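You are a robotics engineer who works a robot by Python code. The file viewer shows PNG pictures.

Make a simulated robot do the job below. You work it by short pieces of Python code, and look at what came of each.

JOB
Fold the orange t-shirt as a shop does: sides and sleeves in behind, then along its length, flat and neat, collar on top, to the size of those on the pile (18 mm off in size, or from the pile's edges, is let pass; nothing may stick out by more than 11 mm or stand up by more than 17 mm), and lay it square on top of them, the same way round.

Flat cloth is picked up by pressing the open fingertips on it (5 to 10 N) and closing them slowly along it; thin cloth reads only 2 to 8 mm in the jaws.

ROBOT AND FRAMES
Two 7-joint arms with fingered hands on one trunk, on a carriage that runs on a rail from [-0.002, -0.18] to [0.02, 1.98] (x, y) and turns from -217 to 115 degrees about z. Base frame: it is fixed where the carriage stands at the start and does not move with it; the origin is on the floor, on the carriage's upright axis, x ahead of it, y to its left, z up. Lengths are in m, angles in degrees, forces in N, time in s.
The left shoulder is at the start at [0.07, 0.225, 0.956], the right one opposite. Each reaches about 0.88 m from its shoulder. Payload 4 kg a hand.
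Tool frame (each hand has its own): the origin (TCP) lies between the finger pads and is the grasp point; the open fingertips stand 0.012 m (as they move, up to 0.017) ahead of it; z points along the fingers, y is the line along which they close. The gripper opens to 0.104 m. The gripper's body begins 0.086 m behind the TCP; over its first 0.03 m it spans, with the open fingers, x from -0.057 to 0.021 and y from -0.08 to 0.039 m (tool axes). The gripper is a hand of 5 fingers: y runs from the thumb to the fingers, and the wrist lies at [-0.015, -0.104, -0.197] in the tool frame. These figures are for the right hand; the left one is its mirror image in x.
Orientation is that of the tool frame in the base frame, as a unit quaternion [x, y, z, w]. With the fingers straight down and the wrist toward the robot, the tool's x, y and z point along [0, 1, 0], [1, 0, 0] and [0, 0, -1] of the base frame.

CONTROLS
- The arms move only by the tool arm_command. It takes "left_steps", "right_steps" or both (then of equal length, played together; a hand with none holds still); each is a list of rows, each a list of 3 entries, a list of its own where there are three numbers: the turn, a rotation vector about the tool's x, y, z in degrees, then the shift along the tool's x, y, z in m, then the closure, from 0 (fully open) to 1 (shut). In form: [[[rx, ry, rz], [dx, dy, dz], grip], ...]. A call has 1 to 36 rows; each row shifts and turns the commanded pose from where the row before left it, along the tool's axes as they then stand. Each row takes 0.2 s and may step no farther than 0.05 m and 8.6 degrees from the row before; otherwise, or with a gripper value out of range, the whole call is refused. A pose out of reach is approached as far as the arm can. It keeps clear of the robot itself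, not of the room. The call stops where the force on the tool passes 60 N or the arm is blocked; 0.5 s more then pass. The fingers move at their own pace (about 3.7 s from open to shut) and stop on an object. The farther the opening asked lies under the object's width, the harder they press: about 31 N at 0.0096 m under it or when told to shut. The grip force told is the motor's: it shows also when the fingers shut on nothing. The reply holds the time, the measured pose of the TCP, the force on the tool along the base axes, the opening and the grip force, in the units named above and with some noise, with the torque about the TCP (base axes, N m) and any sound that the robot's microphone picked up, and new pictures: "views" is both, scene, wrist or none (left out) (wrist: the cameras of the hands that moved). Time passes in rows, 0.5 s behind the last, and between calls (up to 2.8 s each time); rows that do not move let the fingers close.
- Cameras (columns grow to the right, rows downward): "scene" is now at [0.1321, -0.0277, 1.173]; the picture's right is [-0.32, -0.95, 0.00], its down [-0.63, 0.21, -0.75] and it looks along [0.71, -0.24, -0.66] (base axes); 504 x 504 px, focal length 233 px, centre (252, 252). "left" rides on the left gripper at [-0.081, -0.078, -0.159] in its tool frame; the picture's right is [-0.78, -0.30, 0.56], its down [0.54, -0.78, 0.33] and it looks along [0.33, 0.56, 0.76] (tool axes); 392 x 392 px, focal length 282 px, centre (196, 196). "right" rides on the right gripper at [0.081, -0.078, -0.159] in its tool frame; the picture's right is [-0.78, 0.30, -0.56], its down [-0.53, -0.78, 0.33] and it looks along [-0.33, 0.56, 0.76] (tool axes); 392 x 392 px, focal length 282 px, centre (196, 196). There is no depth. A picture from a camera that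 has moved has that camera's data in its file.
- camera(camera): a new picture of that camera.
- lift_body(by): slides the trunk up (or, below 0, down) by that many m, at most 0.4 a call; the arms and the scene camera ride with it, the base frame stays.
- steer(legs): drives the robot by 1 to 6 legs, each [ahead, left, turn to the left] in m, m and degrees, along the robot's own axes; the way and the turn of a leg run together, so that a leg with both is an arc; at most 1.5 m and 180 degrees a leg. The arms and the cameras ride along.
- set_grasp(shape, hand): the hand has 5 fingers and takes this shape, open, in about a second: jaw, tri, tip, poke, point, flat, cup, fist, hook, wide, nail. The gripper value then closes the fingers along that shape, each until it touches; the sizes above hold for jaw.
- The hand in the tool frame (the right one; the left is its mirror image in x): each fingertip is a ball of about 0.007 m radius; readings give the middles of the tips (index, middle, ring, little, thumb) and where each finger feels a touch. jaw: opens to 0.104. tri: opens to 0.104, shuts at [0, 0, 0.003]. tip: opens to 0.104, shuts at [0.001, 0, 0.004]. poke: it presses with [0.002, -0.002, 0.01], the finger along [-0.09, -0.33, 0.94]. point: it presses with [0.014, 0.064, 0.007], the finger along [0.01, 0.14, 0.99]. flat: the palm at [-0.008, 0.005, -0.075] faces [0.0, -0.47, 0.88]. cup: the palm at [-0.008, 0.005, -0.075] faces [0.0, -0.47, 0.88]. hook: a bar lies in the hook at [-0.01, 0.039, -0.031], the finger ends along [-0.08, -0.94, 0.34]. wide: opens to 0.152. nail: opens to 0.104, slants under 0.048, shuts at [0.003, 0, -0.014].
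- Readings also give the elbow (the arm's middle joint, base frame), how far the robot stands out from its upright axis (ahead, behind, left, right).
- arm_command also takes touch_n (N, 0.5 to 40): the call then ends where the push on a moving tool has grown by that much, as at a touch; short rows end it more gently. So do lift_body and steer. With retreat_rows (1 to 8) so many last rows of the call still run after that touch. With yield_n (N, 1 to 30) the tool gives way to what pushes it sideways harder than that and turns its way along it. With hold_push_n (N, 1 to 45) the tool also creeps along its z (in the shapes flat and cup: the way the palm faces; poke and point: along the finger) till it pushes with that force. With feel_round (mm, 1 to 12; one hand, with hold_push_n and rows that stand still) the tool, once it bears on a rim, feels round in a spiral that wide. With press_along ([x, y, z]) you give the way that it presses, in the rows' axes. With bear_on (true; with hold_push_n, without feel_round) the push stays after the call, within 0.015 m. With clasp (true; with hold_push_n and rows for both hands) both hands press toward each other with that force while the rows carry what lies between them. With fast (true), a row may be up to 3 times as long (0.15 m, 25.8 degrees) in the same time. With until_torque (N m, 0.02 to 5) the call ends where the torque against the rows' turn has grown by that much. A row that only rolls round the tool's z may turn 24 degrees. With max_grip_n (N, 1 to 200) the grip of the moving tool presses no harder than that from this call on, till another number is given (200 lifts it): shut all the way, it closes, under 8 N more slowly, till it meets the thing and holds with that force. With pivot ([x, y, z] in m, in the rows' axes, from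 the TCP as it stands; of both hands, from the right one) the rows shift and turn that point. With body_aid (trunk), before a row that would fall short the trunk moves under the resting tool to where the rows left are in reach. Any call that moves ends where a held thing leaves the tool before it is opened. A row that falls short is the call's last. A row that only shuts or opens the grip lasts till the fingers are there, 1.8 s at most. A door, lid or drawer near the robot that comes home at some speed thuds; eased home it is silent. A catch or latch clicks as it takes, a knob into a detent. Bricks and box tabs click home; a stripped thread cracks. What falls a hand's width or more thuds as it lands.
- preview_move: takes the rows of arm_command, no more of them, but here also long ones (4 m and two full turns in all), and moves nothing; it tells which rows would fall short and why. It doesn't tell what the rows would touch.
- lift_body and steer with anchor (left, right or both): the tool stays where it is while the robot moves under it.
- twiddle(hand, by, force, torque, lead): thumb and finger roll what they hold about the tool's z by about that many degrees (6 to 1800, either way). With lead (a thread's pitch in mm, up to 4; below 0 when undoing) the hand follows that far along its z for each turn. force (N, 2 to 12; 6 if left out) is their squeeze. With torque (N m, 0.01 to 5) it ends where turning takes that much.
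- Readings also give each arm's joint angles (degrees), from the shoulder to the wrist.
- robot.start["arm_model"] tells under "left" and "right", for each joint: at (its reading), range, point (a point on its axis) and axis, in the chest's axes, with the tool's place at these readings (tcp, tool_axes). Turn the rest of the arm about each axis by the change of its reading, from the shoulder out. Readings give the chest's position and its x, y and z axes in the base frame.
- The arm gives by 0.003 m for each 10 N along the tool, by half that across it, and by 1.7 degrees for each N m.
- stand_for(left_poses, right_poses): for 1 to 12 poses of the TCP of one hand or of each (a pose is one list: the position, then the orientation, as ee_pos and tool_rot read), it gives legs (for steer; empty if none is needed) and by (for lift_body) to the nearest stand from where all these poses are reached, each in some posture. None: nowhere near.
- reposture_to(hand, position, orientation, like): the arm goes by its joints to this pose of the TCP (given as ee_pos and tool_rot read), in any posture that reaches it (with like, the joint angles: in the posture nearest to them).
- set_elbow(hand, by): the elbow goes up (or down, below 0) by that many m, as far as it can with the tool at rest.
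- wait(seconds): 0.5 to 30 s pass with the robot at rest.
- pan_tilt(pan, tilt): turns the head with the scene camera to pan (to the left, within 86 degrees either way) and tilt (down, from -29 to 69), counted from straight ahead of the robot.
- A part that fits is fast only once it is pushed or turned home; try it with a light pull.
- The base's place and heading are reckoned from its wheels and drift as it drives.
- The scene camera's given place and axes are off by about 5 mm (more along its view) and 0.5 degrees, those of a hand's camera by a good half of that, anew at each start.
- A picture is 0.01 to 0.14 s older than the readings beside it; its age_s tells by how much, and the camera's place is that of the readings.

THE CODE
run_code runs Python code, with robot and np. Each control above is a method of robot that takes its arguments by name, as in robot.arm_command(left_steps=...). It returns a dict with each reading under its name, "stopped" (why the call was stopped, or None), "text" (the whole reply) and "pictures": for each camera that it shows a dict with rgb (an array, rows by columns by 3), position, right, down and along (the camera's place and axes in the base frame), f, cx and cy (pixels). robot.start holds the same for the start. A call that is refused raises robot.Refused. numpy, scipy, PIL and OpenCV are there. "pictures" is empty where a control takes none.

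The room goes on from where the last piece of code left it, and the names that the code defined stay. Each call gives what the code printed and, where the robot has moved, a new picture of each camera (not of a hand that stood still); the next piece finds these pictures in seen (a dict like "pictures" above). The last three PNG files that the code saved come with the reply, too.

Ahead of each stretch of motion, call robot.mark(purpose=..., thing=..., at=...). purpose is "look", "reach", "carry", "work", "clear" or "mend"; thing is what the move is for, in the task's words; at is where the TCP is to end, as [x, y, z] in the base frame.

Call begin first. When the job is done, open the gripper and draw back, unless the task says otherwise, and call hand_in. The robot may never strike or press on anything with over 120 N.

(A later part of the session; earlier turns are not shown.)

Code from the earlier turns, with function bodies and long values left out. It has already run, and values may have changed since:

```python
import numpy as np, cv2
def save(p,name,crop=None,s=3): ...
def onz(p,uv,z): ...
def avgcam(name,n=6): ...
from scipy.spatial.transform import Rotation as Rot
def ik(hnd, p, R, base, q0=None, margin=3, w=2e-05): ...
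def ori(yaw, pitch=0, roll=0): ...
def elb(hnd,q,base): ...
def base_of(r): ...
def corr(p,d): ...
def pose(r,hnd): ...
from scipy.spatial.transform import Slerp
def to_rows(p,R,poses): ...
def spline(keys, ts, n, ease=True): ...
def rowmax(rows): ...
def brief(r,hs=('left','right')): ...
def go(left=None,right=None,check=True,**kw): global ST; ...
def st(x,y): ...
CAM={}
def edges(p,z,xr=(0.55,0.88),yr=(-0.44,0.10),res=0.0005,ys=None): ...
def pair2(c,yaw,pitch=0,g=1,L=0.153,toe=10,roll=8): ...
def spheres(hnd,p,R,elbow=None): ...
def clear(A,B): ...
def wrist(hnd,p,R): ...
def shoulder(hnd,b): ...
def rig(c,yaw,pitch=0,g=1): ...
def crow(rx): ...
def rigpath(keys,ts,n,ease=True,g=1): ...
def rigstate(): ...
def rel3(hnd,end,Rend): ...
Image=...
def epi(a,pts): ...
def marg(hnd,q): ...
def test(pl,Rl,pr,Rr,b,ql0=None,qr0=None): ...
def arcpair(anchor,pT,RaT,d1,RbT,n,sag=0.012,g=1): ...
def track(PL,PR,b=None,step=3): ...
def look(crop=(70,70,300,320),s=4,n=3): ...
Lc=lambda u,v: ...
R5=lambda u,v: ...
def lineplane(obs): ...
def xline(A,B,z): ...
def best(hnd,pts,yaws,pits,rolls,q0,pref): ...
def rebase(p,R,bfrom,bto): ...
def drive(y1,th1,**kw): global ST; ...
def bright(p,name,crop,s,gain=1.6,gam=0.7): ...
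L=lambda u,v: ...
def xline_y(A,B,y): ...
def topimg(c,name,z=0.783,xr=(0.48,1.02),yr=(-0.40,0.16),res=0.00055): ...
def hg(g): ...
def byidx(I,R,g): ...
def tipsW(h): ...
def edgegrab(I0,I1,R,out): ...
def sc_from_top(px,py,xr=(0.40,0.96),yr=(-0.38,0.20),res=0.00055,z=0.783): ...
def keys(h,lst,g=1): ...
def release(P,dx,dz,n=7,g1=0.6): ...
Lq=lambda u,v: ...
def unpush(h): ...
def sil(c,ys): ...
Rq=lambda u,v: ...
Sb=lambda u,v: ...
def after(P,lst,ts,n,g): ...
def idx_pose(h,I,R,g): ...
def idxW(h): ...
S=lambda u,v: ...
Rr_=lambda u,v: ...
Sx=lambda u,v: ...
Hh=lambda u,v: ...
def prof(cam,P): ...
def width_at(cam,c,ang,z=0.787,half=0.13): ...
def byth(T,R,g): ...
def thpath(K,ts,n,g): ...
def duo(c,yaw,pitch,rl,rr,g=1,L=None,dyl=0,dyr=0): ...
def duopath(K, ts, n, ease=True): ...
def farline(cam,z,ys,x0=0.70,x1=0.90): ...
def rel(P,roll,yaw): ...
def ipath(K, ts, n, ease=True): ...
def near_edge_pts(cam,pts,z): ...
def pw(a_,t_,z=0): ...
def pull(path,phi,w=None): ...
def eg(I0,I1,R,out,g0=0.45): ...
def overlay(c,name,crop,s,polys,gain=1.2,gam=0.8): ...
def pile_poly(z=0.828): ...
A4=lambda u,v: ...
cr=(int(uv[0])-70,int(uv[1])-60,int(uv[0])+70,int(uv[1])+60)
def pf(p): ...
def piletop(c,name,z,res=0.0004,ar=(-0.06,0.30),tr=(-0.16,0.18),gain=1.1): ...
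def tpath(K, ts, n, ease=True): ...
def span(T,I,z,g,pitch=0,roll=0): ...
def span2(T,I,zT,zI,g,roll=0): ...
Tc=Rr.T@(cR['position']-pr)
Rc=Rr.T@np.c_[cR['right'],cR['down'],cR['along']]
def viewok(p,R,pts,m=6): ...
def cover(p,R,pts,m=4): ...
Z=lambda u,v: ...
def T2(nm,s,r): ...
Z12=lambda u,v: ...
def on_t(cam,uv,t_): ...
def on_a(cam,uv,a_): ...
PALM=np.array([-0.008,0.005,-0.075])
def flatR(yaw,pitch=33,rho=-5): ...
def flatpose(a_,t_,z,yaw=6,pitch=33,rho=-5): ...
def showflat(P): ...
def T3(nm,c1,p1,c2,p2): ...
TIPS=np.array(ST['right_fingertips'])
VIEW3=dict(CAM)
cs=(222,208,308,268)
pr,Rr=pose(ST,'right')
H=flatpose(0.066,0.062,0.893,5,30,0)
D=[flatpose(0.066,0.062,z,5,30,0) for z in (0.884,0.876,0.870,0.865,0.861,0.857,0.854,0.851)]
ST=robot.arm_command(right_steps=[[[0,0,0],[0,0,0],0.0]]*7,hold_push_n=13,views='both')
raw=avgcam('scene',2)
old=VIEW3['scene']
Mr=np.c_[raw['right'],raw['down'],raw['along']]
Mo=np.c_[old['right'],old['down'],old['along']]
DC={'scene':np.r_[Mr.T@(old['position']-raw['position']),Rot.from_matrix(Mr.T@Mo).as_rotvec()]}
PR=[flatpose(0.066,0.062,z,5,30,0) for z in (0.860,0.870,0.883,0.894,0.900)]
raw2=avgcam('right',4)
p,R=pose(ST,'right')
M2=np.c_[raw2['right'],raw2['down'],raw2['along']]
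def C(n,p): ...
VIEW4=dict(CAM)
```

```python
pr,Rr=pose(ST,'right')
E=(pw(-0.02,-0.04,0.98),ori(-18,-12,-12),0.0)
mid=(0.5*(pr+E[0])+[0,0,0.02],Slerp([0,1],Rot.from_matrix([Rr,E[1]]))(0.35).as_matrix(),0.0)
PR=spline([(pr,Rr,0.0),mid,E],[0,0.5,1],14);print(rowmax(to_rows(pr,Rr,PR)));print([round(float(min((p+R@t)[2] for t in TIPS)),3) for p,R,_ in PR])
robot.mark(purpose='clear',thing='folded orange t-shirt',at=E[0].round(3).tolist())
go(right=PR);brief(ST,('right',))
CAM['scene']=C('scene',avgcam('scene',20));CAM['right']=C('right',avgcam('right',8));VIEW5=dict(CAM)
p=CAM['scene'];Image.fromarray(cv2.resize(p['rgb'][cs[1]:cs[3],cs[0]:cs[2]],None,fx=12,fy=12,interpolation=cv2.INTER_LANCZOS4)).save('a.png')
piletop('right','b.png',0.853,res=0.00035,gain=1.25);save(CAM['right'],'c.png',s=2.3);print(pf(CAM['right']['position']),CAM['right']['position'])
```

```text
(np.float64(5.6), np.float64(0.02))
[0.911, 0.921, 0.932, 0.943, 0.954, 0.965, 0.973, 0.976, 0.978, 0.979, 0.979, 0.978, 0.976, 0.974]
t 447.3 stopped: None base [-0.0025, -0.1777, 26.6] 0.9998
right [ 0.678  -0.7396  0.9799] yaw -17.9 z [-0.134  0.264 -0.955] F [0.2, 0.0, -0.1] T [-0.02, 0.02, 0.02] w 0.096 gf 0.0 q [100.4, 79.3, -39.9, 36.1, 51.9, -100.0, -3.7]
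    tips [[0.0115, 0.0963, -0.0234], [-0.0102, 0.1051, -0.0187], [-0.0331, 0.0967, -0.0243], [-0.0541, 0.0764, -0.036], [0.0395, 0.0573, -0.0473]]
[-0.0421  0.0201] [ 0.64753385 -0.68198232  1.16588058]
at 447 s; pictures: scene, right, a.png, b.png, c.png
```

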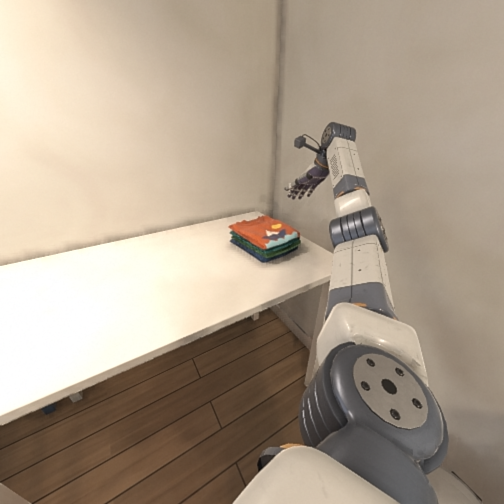

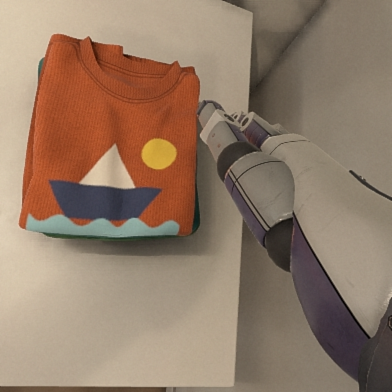

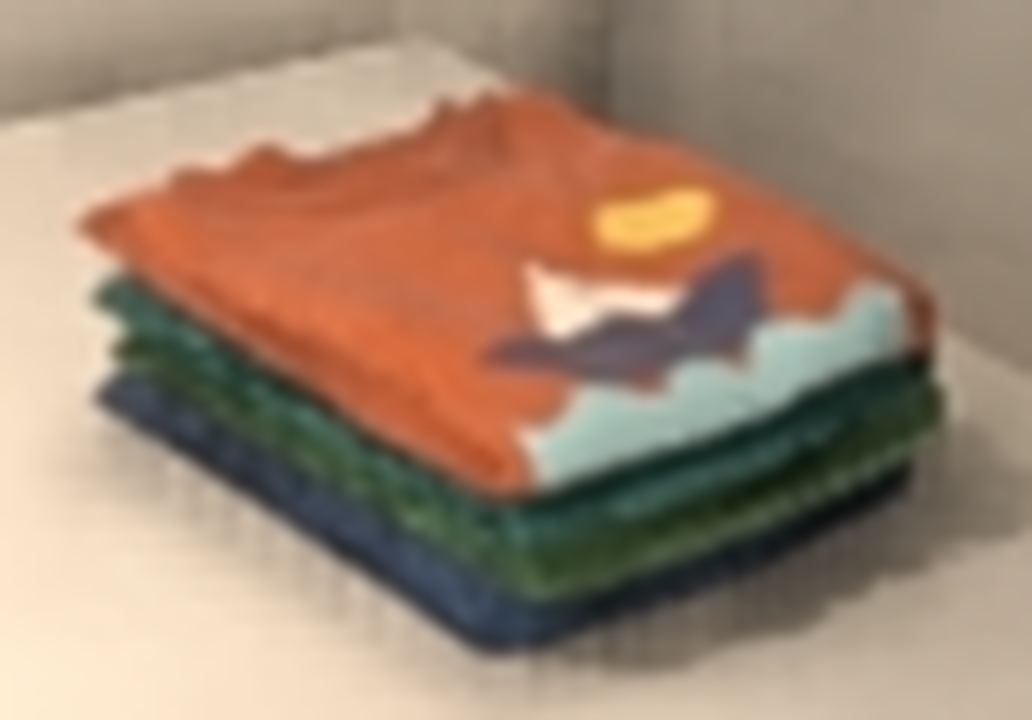

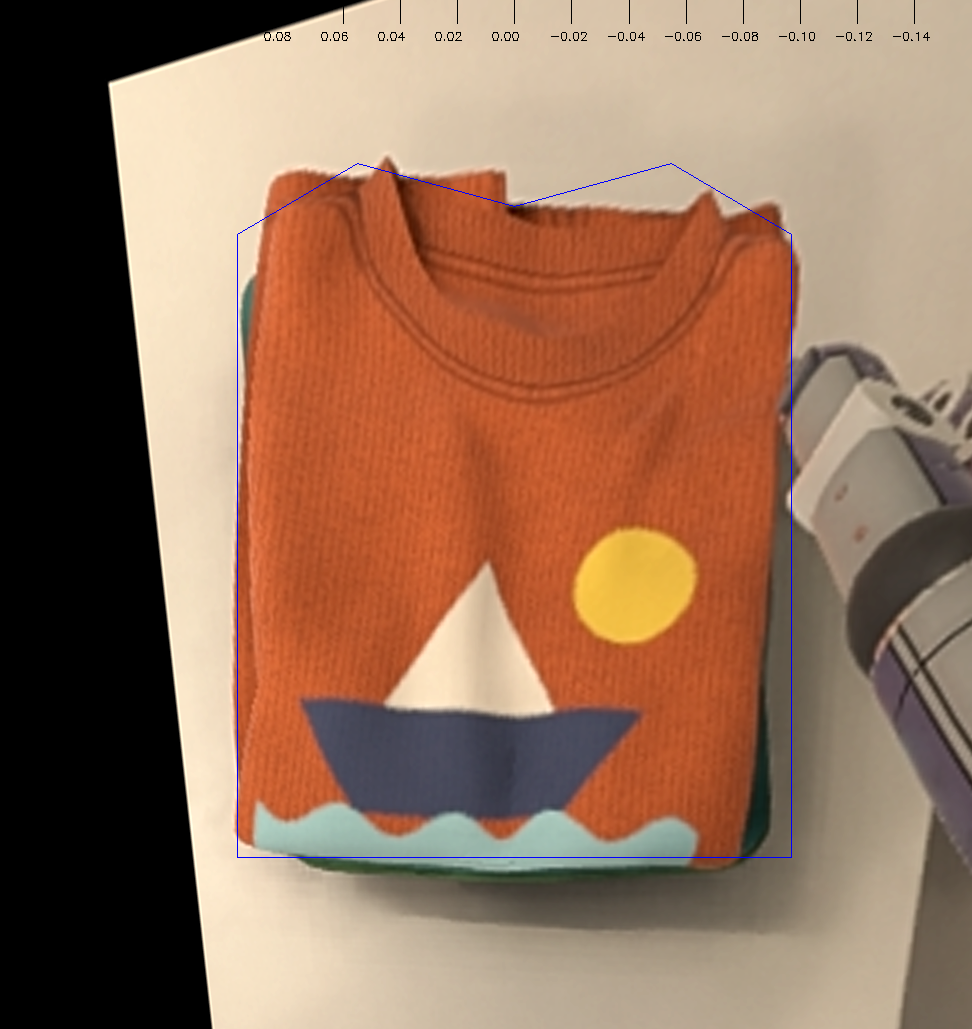

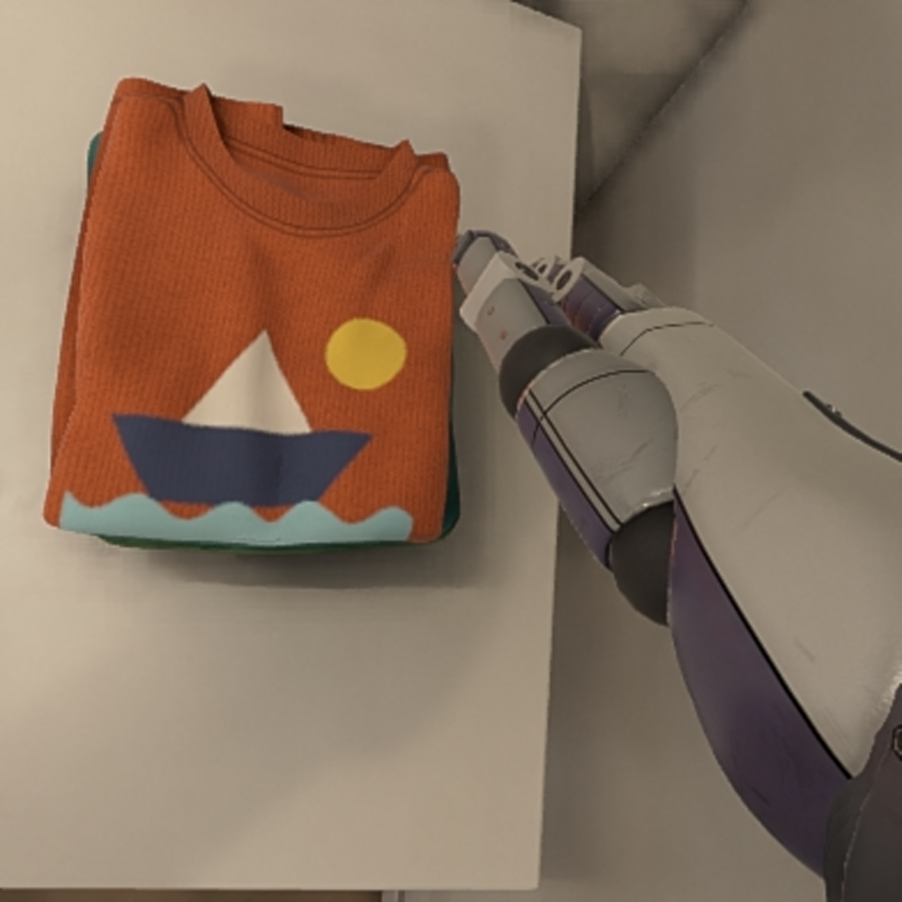

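```python
v5=VIEW5['right']
piletop('right','a.png',0.829,res=0.00035,gain=1.7)
# teal edges from the earlier low views
v4=VIEW4['right'];Z3=lambda u,v:(120+(u+.5)/3-.5,70+(v+.5)/3-.5)
for z in (0.826,0.83,0.834):
    print(z,'teal left (low view)',[pf(onz(v4,Z3(*p),z)) for p in [(122,232),(116,450),(100,700),(86,860)]])
    print(z,'teal top view',[pf(onz(v5,Hh(*p),z)) for p in [(92,140),(87,170),(450,430),(457,480),(459,515)]])
print('packet',[pf(onz(v5,Hh(*p),0.85)) for p in [(118,88),(85,210),(55,400),(44,515),(458,200),(452,300),(449,420),(444,520)]])
print('packet left low',[[pf(onz(v4,Z3(*p),z)) for p in [(170,195),(128,520),(121,740)]] for z in (0.845,0.85)])
```

```text
0.826 teal left (low view) [array([0.2291, 0.0951]), array([0.1081, 0.0911]), array([0.0416, 0.0908]), array([0.0158, 0.0912])]
0.826 teal top view [array([0.2191, 0.1017]), array([0.1999, 0.1025]), array([ 0.0643, -0.0948]), array([ 0.0349, -0.0975]), array([ 0.0149, -0.0977])]
0.83 teal left (low view) [array([0.2181, 0.0975]), array([0.102 , 0.0937]), array([0.0381, 0.0933]), array([0.0133, 0.0937])]
0.83 teal top view [array([0.216 , 0.1007]), array([0.1971, 0.1015]), array([ 0.063 , -0.0935]), array([ 0.034 , -0.0961]), array([ 0.0143, -0.0963])]
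0.834 teal left (low view) [array([0.2071, 0.0998]), array([0.0958, 0.0962]), array([0.0345, 0.0958]), array([0.0108, 0.0963])]
0.834 teal top view [array([0.2129, 0.0997]), array([0.1942, 0.1005]), array([ 0.0618, -0.0921]), array([ 0.0331, -0.0948]), array([ 0.0136, -0.0949])]
packet [array([0.2347, 0.0866]), array([0.1603, 0.0956]), array([0.0621, 0.0993]), array([0.0101, 0.0985]), array([ 0.2005, -0.0988]), array([ 0.134 , -0.0917]), array([ 0.0624, -0.0864]), array([ 0.0083, -0.0811])]
packet left low [[array([0.2355, 0.0887]), array([0.0619, 0.0997]), array([0.0203, 0.0992])], [array([0.2183, 0.0927]), array([0.0552, 0.1031]), array([0.0161, 0.1026])]]
at 447 s; pictures: a.png
```

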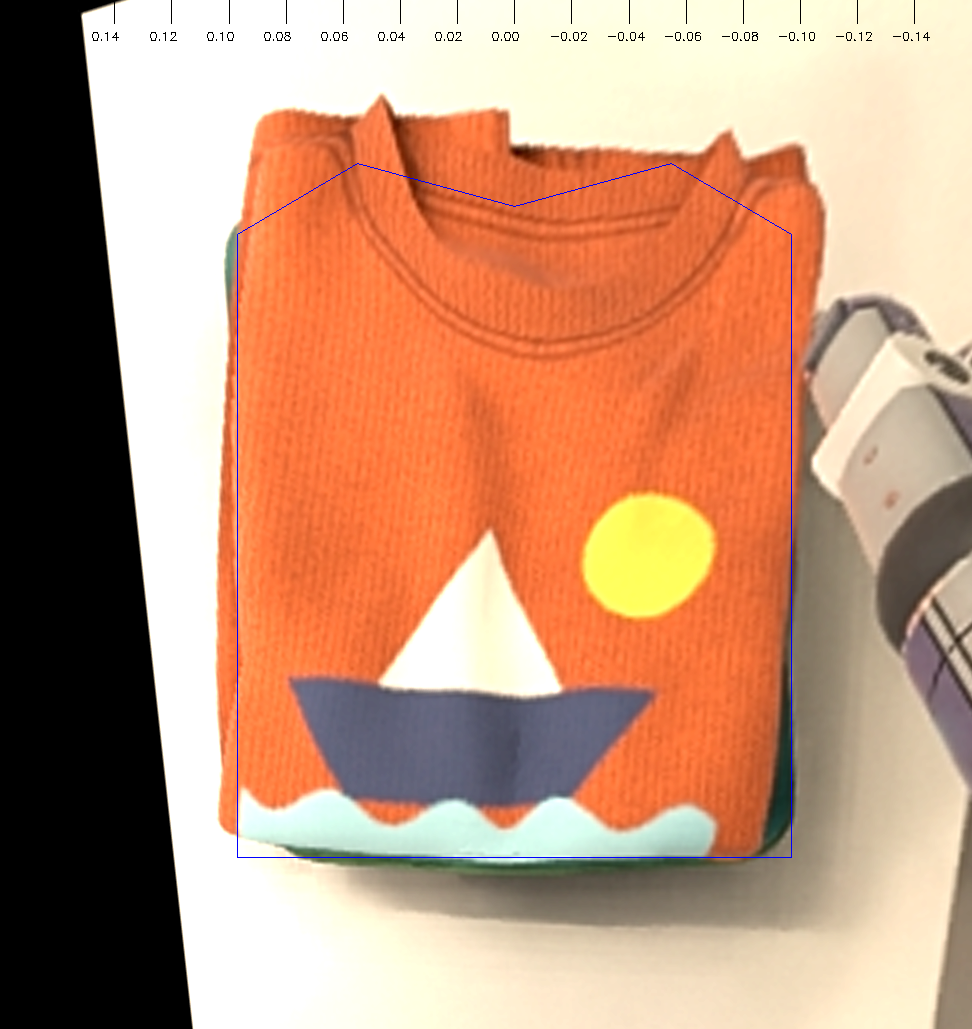

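```python
TIPS=np.array(ST['right_fingertips']);MID=TIPS[1]
def tippose(a_,t_,z,yaw,pitch=8,rho=0):
    R=flatR(yaw,pitch,rho);return (pw(a_,t_,z)-R@MID,R,0.0)
A0=tippose(0.036,-0.046,0.8555,2);showflat(A0)
pr,Rr=pose(ST,'right');print(pf(pr+Rr@MID),(pr+Rr@MID)[2])
PA=spline([(pr,Rr,0.0),tippose(0.036,-0.046,0.895,0,6),tippose(0.036,-0.046,0.876,2)],[0,0.75,1],11)
PD=[tippose(0.036,-0.046,z,2) for z in (0.869,0.863,0.859,0.8555)]
PS=[tippose(0.036+0.0055*w,-0.046-0.011*w,0.8555,2+4.5*w) for w in (0.12,0.37,0.63,0.88,1.0)]
print(rowmax(to_rows(pr,Rr,PA)),[round(float(min((p+R@t)[2] for t in TIPS)),3) for p,R,_ in PA])
print(robot.preview_move(right_steps=to_rows(pr,Rr,PA+PD+PS))['text'])
b=base_of(ST);q=ST['right_joint angles']
for p,R,g in PA[2::3]+PS[-1:]:
    q,e=ik('right',p,R,b,q);print(q.round(),round(e,4),elb('right',q,b).round(3))
```

```text
i [ 0.029  -0.0234] 0.8519
m [ 0.036 -0.046] 0.8485
r [ 0.0246 -0.0678] 0.8529
l [ 0.0008 -0.0864] 0.8616
t [-0.0098  0.0088] 0.8702
palm [-0.0701 -0.0326] 0.8973
wrist [-0.1951 -0.0265] 0.958
cam [-0.1608  0.0704] 0.954
[ 0.0695 -0.1   ] 0.9732553446633339
(np.float64(4.3), np.float64(0.0191)) [0.965, 0.955, 0.943, 0.931, 0.92, 0.91, 0.901, 0.893, 0.885, 0.88, 0.876]
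every row is in reach
right fingertips at the last pose, as now bent (base frame): [[0.73, -0.727, 0.859], [0.742, -0.747, 0.856], [0.736, -0.77, 0.86], [0.716, -0.794, 0.869], [0.685, -0.703, 0.876]]
[ 95.  98. -64.  60.  81. -85.   3.] 0.0 [ 0.29  -0.664  1.006]
[ 97. 110. -79.  77.  88. -68.  -2.] 0.0 [ 0.222 -0.683  0.991]
[100. 115. -88.  82.  91. -57.  -9.] 0.0 [ 0.194 -0.686  0.978]
[105. 113. -95.  73.  99. -55. -25.] 0.0 [ 0.206 -0.684  0.968]
at 447 s; pictures: scene
```

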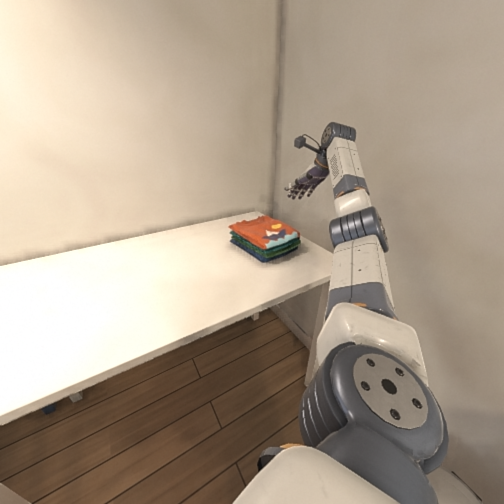

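```python
robot.mark(purpose='work',thing='folded orange t-shirt (square it on the pile)',at=PS[-1][0].round(3).tolist())
go(right=PA+PD);brief(ST,('right',));p,R=pose(ST,'right');print([(pf(p+R@np.array(t)),round(float((p+R@np.array(t))[2]),4)) for t in ST['right_fingertips']])
CAM['scene']=C('scene',avgcam('scene',10));CAM['right']=C('right',avgcam('right',4));VIEW6=dict(CAM)
overlay('scene','a.png',cr,7,[],gain=1.0,gam=1.0);bright(CAM['right'],'c.png',(0,0,392,392),2.3,1.3,0.9)
```

```text
t 451.6 stopped: None base [-0.0025, -0.1777, 26.6] 1.0015
right [ 0.633  -0.7294  0.8217] yaw 2.2 z [ 0.147  0.003 -0.989] F [0.2, 0.1, 2.0] T [-0.05, -0.18, -0.01] w 0.096 gf 0.1 q [87.1, 115.8, -88.9, 82.0, 100.8, -43.9, -13.4]
    tips [[0.0115, 0.0963, -0.0234], [-0.0107, 0.1073, -0.0203], [-0.0333, 0.0982, -0.0233], [-0.0541, 0.0764, -0.036], [0.0395, 0.0573, -0.0473]]
[(array([ 0.0295, -0.0226]), 0.8589), (array([ 0.0385, -0.0459]), 0.8575), (array([ 0.0268, -0.0674]), 0.8592), (array([ 0.0014, -0.0857]), 0.8687), (array([-0.0096,  0.0095]), 0.8768)]
at 452 s; pictures: scene, right, a.png, c.png
```

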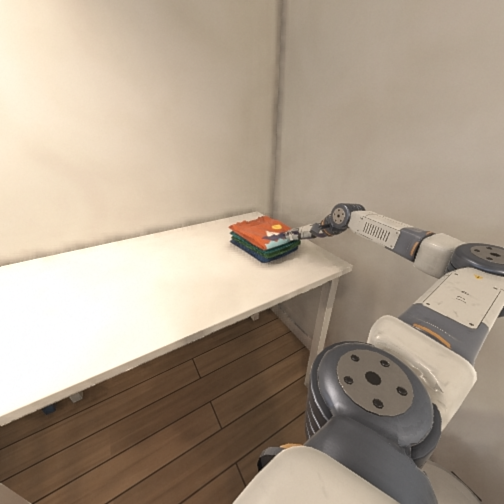

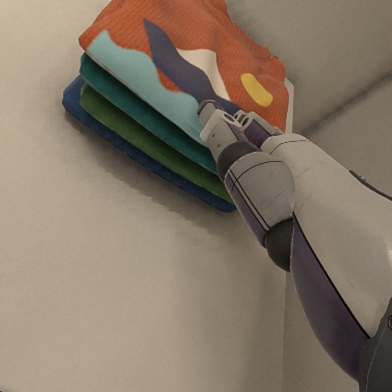

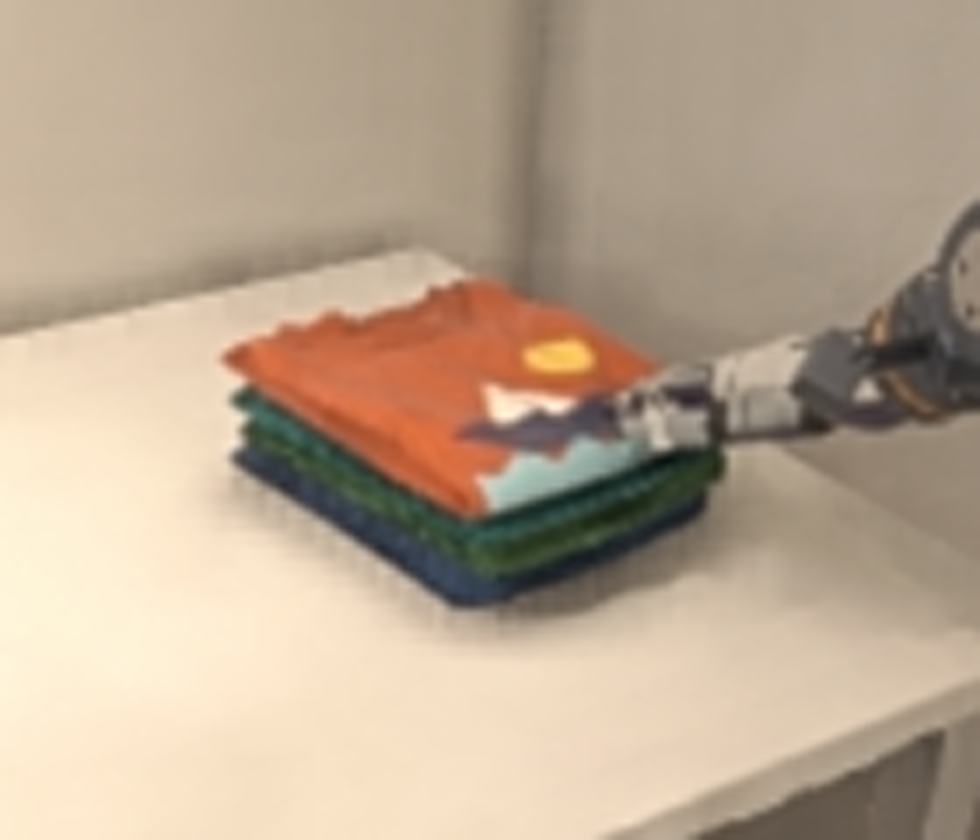

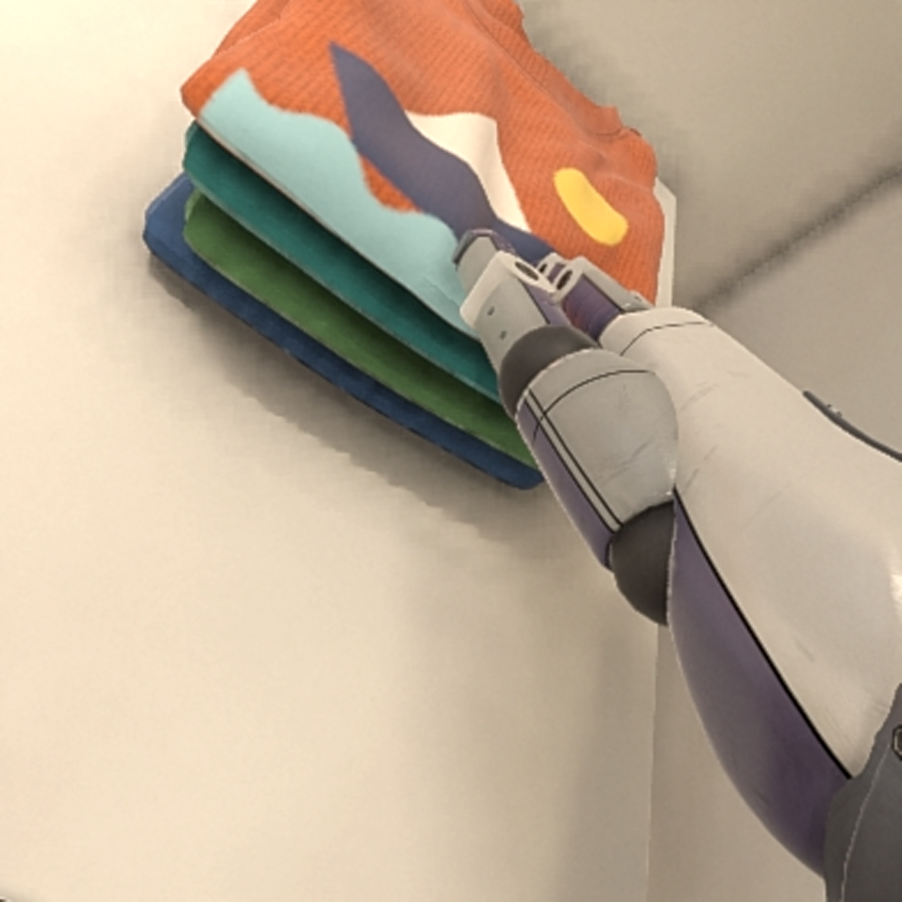

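```python
unpush('right');go(right=PS);brief(ST,('right',))
CAM['scene']=C('scene',avgcam('scene',10));CAM['right']=C('right',avgcam('right',4));VIEW7=dict(CAM)
overlay('scene','a.png',cr,7,[],gain=1.0,gam=1.0)
CAM['right']=VIEW6['right'];piletop('right','b.png',0.856,res=0.0004,gain=1.25);CAM['right']=VIEW7['right'];piletop('right','c.png',0.856,res=0.0004,gain=1.25)
```

```text
t 453.1 stopped: None base [-0.0025, -0.1777, 26.6] 1.0014
right [ 0.6394 -0.748   0.8235] yaw 6.4 z [ 0.138  0.013 -0.99 ] F [-0.5, 0.8, 1.1] T [-0.05, -0.12, 0.06] w 0.0 gf 0.0 q [90.4, 112.9, -89.7, 73.6, 107.5, -48.7, -25.8]
    tips [[0.0125, 0.0952, -0.0252], [-0.0102, 0.1063, -0.0202], [-0.0333, 0.0982, -0.0233], [-0.0541, 0.0764, -0.036], [0.0395, 0.0573, -0.0473]]
at 454 s; pictures: scene, right, a.png, b.png, c.png
```

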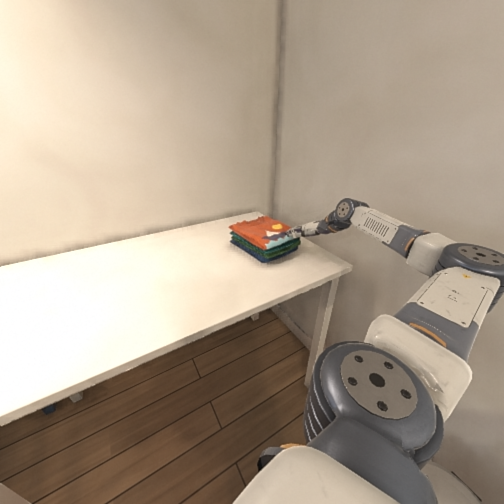

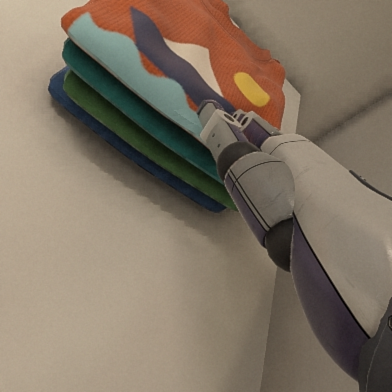

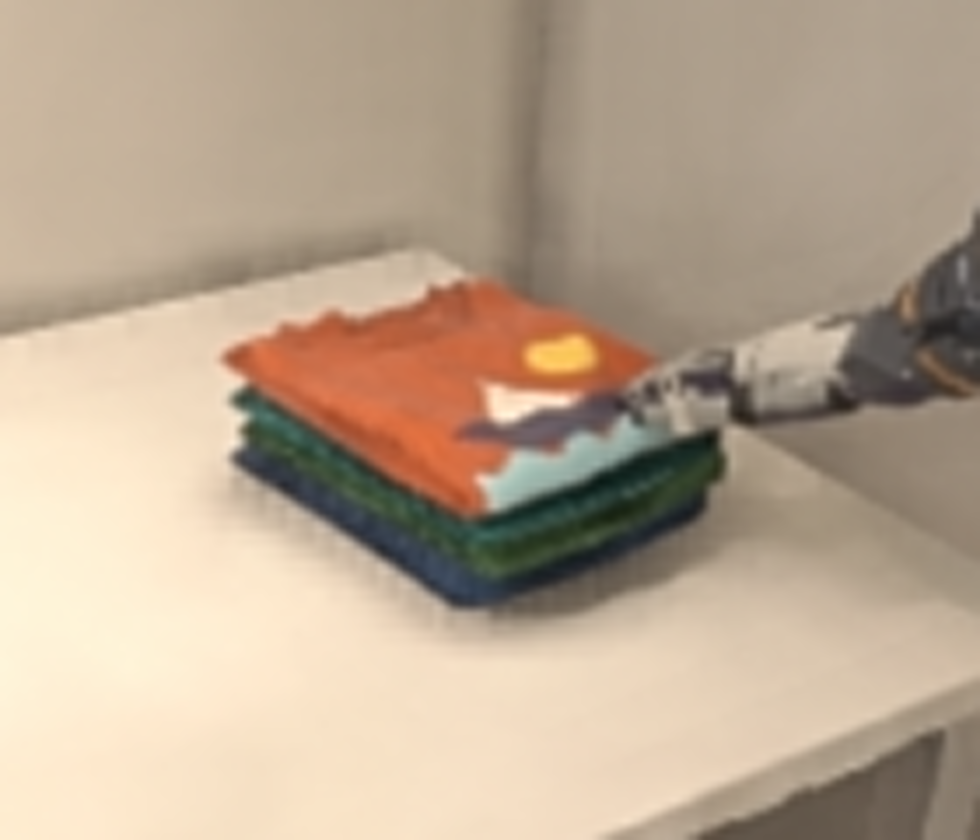

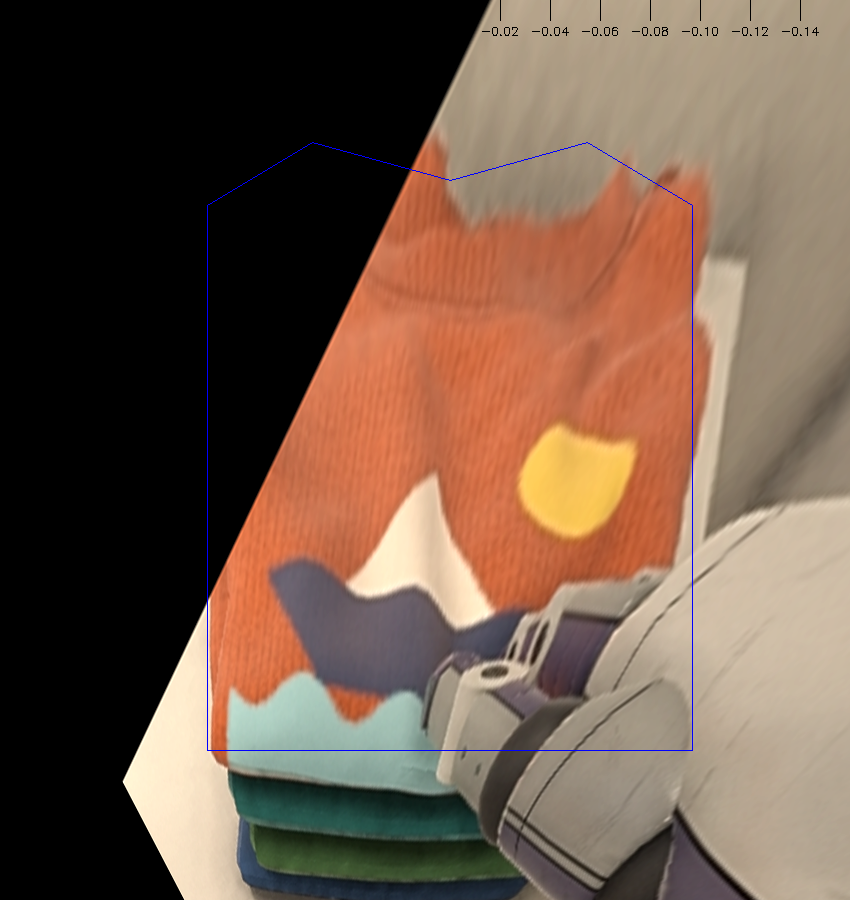

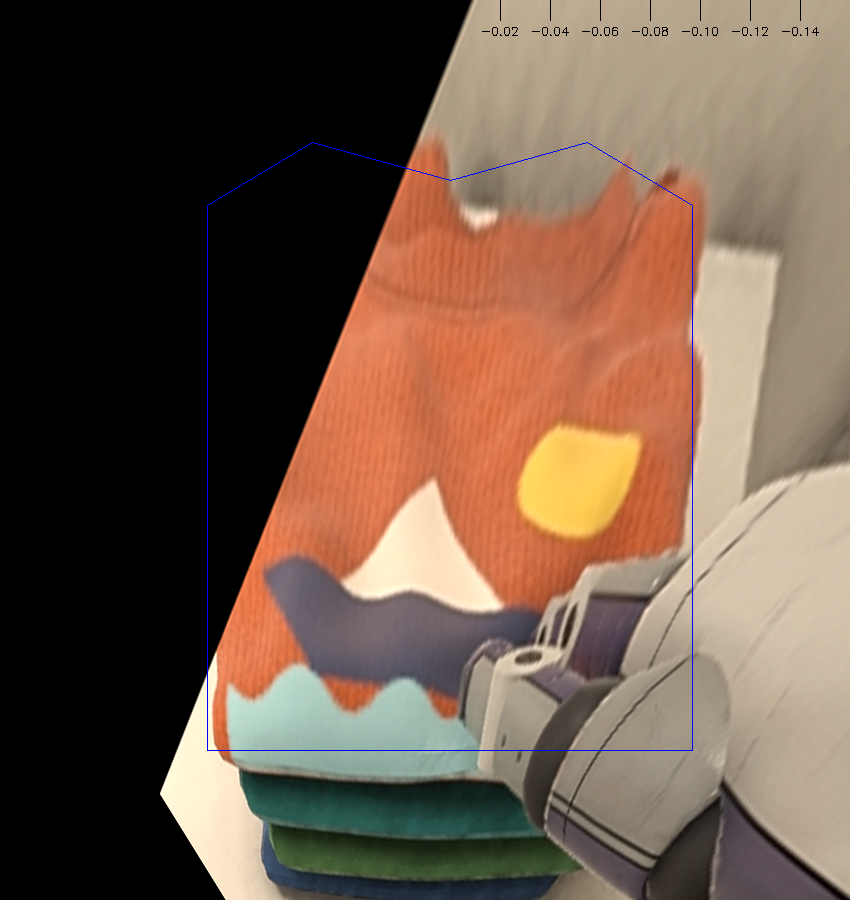

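```python
unpush('right');p,R=pose(ST,'right');m=p+R@MID;print(pf(m),m[2])
a1,t1=pf(m)
PS2=[tippose(a1+0.003*w,t1-0.008*w,m[2]-0.0015*min(1,3*w),6.4+2.5*w) for w in (0.1,0.35,0.65,0.9,1.0)]
go(right=PS2);brief(ST,('right',))
CAM['scene']=C('scene',avgcam('scene',10));CAM['right']=C('right',avgcam('right',4));VIEW8=dict(CAM)
overlay('scene','a.png',cr,7,[],gain=1.0,gam=1.0);piletop('right','c.png',0.856,res=0.0004,gain=1.25)
```

```text
[ 0.0419 -0.0571] 0.8558090065872387
t 454.9 stopped: None base [-0.0025, -0.1777, 26.6] 1.0015
right [ 0.6429 -0.7595  0.822 ] yaw 8.8 z [ 0.14   0.025 -0.99 ] F [-0.7, 1.2, 1.6] T [-0.05, -0.21, 0.1] w 0.0 gf 0.0 q [92.6, 111.0, -90.8, 68.0, 111.6, -51.3, -33.2]
    tips [[0.0125, 0.0952, -0.0252], [-0.0096, 0.1063, -0.0198], [-0.0333, 0.0982, -0.0233], [-0.0541, 0.0764, -0.036], [0.0395, 0.0573, -0.0473]]
at 455 s; pictures: scene, right, a.png, c.png
```

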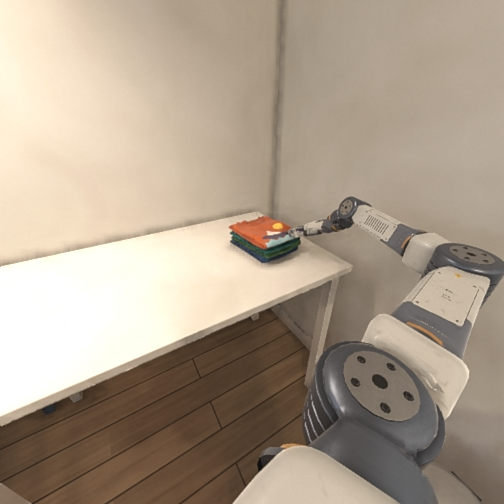

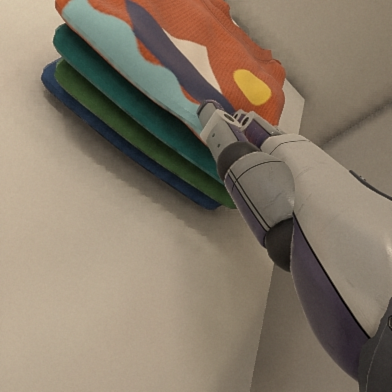

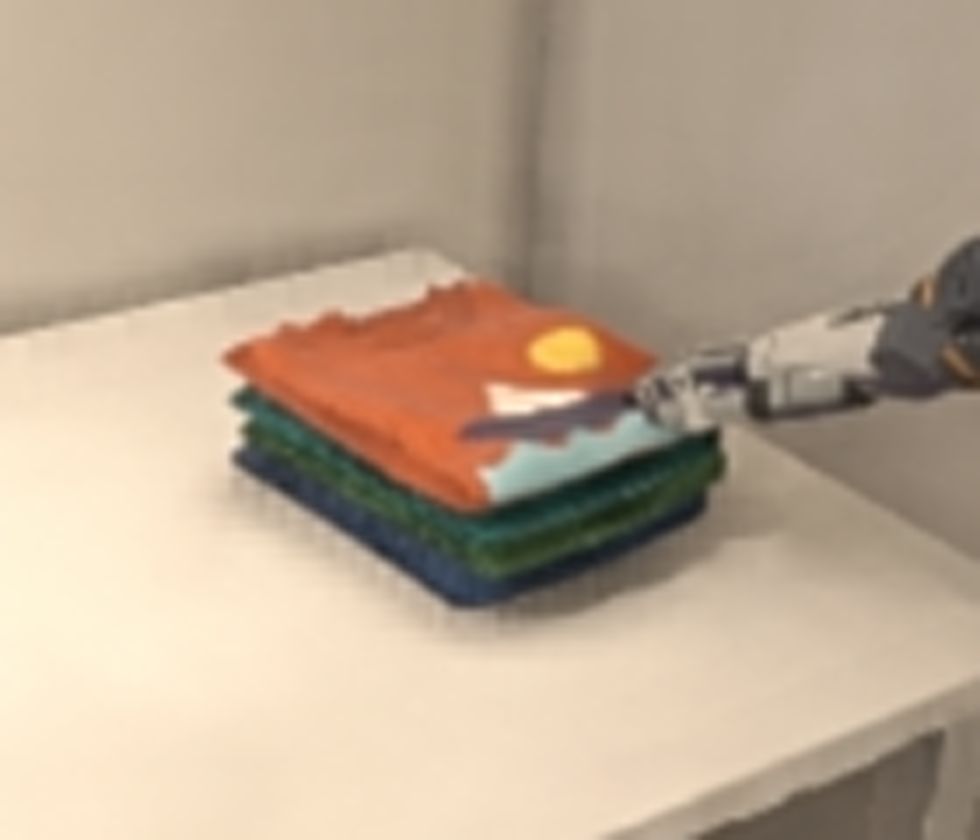

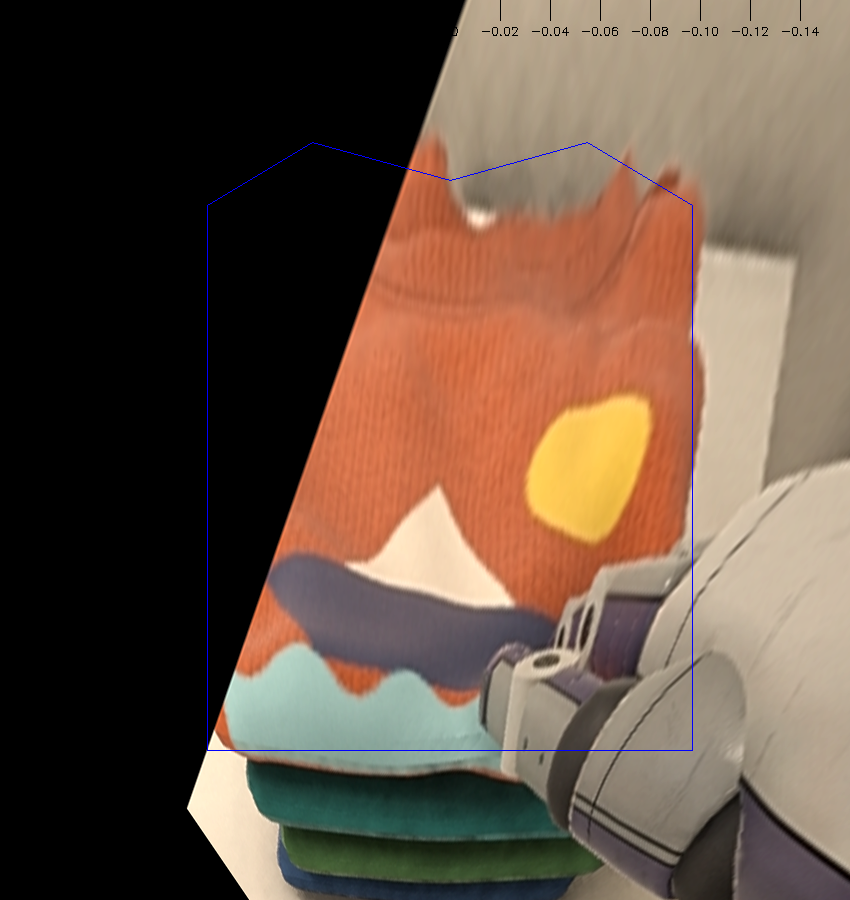

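```python
import inspect
brief(ST,('right',))
```

```text
t 454.9 stopped: None base [-0.0025, -0.1777, 26.6] 1.0015
right [ 0.6429 -0.7595  0.822 ] yaw 8.8 z [ 0.14   0.025 -0.99 ] F [-0.7, 1.2, 1.6] T [-0.05, -0.21, 0.1] w 0.0 gf 0.0 q [92.6, 111.0, -90.8, 68.0, 111.6, -51.3, -33.2]
    tips [[0.0125, 0.0952, -0.0252], [-0.0096, 0.1063, -0.0198], [-0.0333, 0.0982, -0.0233], [-0.0541, 0.0764, -0.036], [0.0395, 0.0573, -0.0473]]
at 455 s; pictures: none, as the robot has not moved
```

```python
unpush('right')
p0,R0=pose(ST,'right')
k0=(p0,R0,0.0)
k1=(p0+np.array([0,0,0.035]),R0,0.0)
k2=(pw(-0.02,-0.04,0.98),ori(-18,-12,-12),0.0)
print(k2[0])
path=spline([k0,k1,k2],[0,0.25,1],12)
print(rowmax(to_rows(p0,R0,path)))
robot.mark(purpose='clear',thing='orange t-shirt',at=[float(x) for x in k2[0]])
go(right=path)
brief(ST,('right',))
CAM['right']=C('right',avgcam('right',8)); CAM['scene']=C('scene',avgcam('scene',8))
piletop('right','b.png',0.853,res=0.00035,gain=1.25)
overlay('scene','a.png',cs,12,[])
Image.fromarray(cv2.resize(np.clip(CAM['right']['rgb'].astype(np.float32)*1.25,0,255).astype(np.uint8),None,fx=3,fy=3,interpolation=cv2.INTER_CUBIC)).save('c.png')
```

```text
[ 0.67776156 -0.73839418  0.98      ]
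(np.float64(3.5), np.float64(0.0177))
t 457.9 stopped: None base [-0.0025, -0.1777, 26.6] 1.0014
right [ 0.6785 -0.7395  0.9801] yaw -11.1 z [ 0.007  0.239 -0.971] F [-0.1, -0.1, 0.1] T [-0.01, -0.01, 0.02] w 0.096 gf 0.0 q [87.4, 90.1, -43.0, 48.0, 75.5, -89.0, -4.0]
    tips [[0.0107, 0.0953, -0.0253], [-0.0108, 0.1059, -0.0192], [-0.0329, 0.0971, -0.0249], [-0.0541, 0.0764, -0.036], [0.0395, 0.0573, -0.0473]]
at 458 s; pictures: scene, right, b.png, a.png, c.png
```

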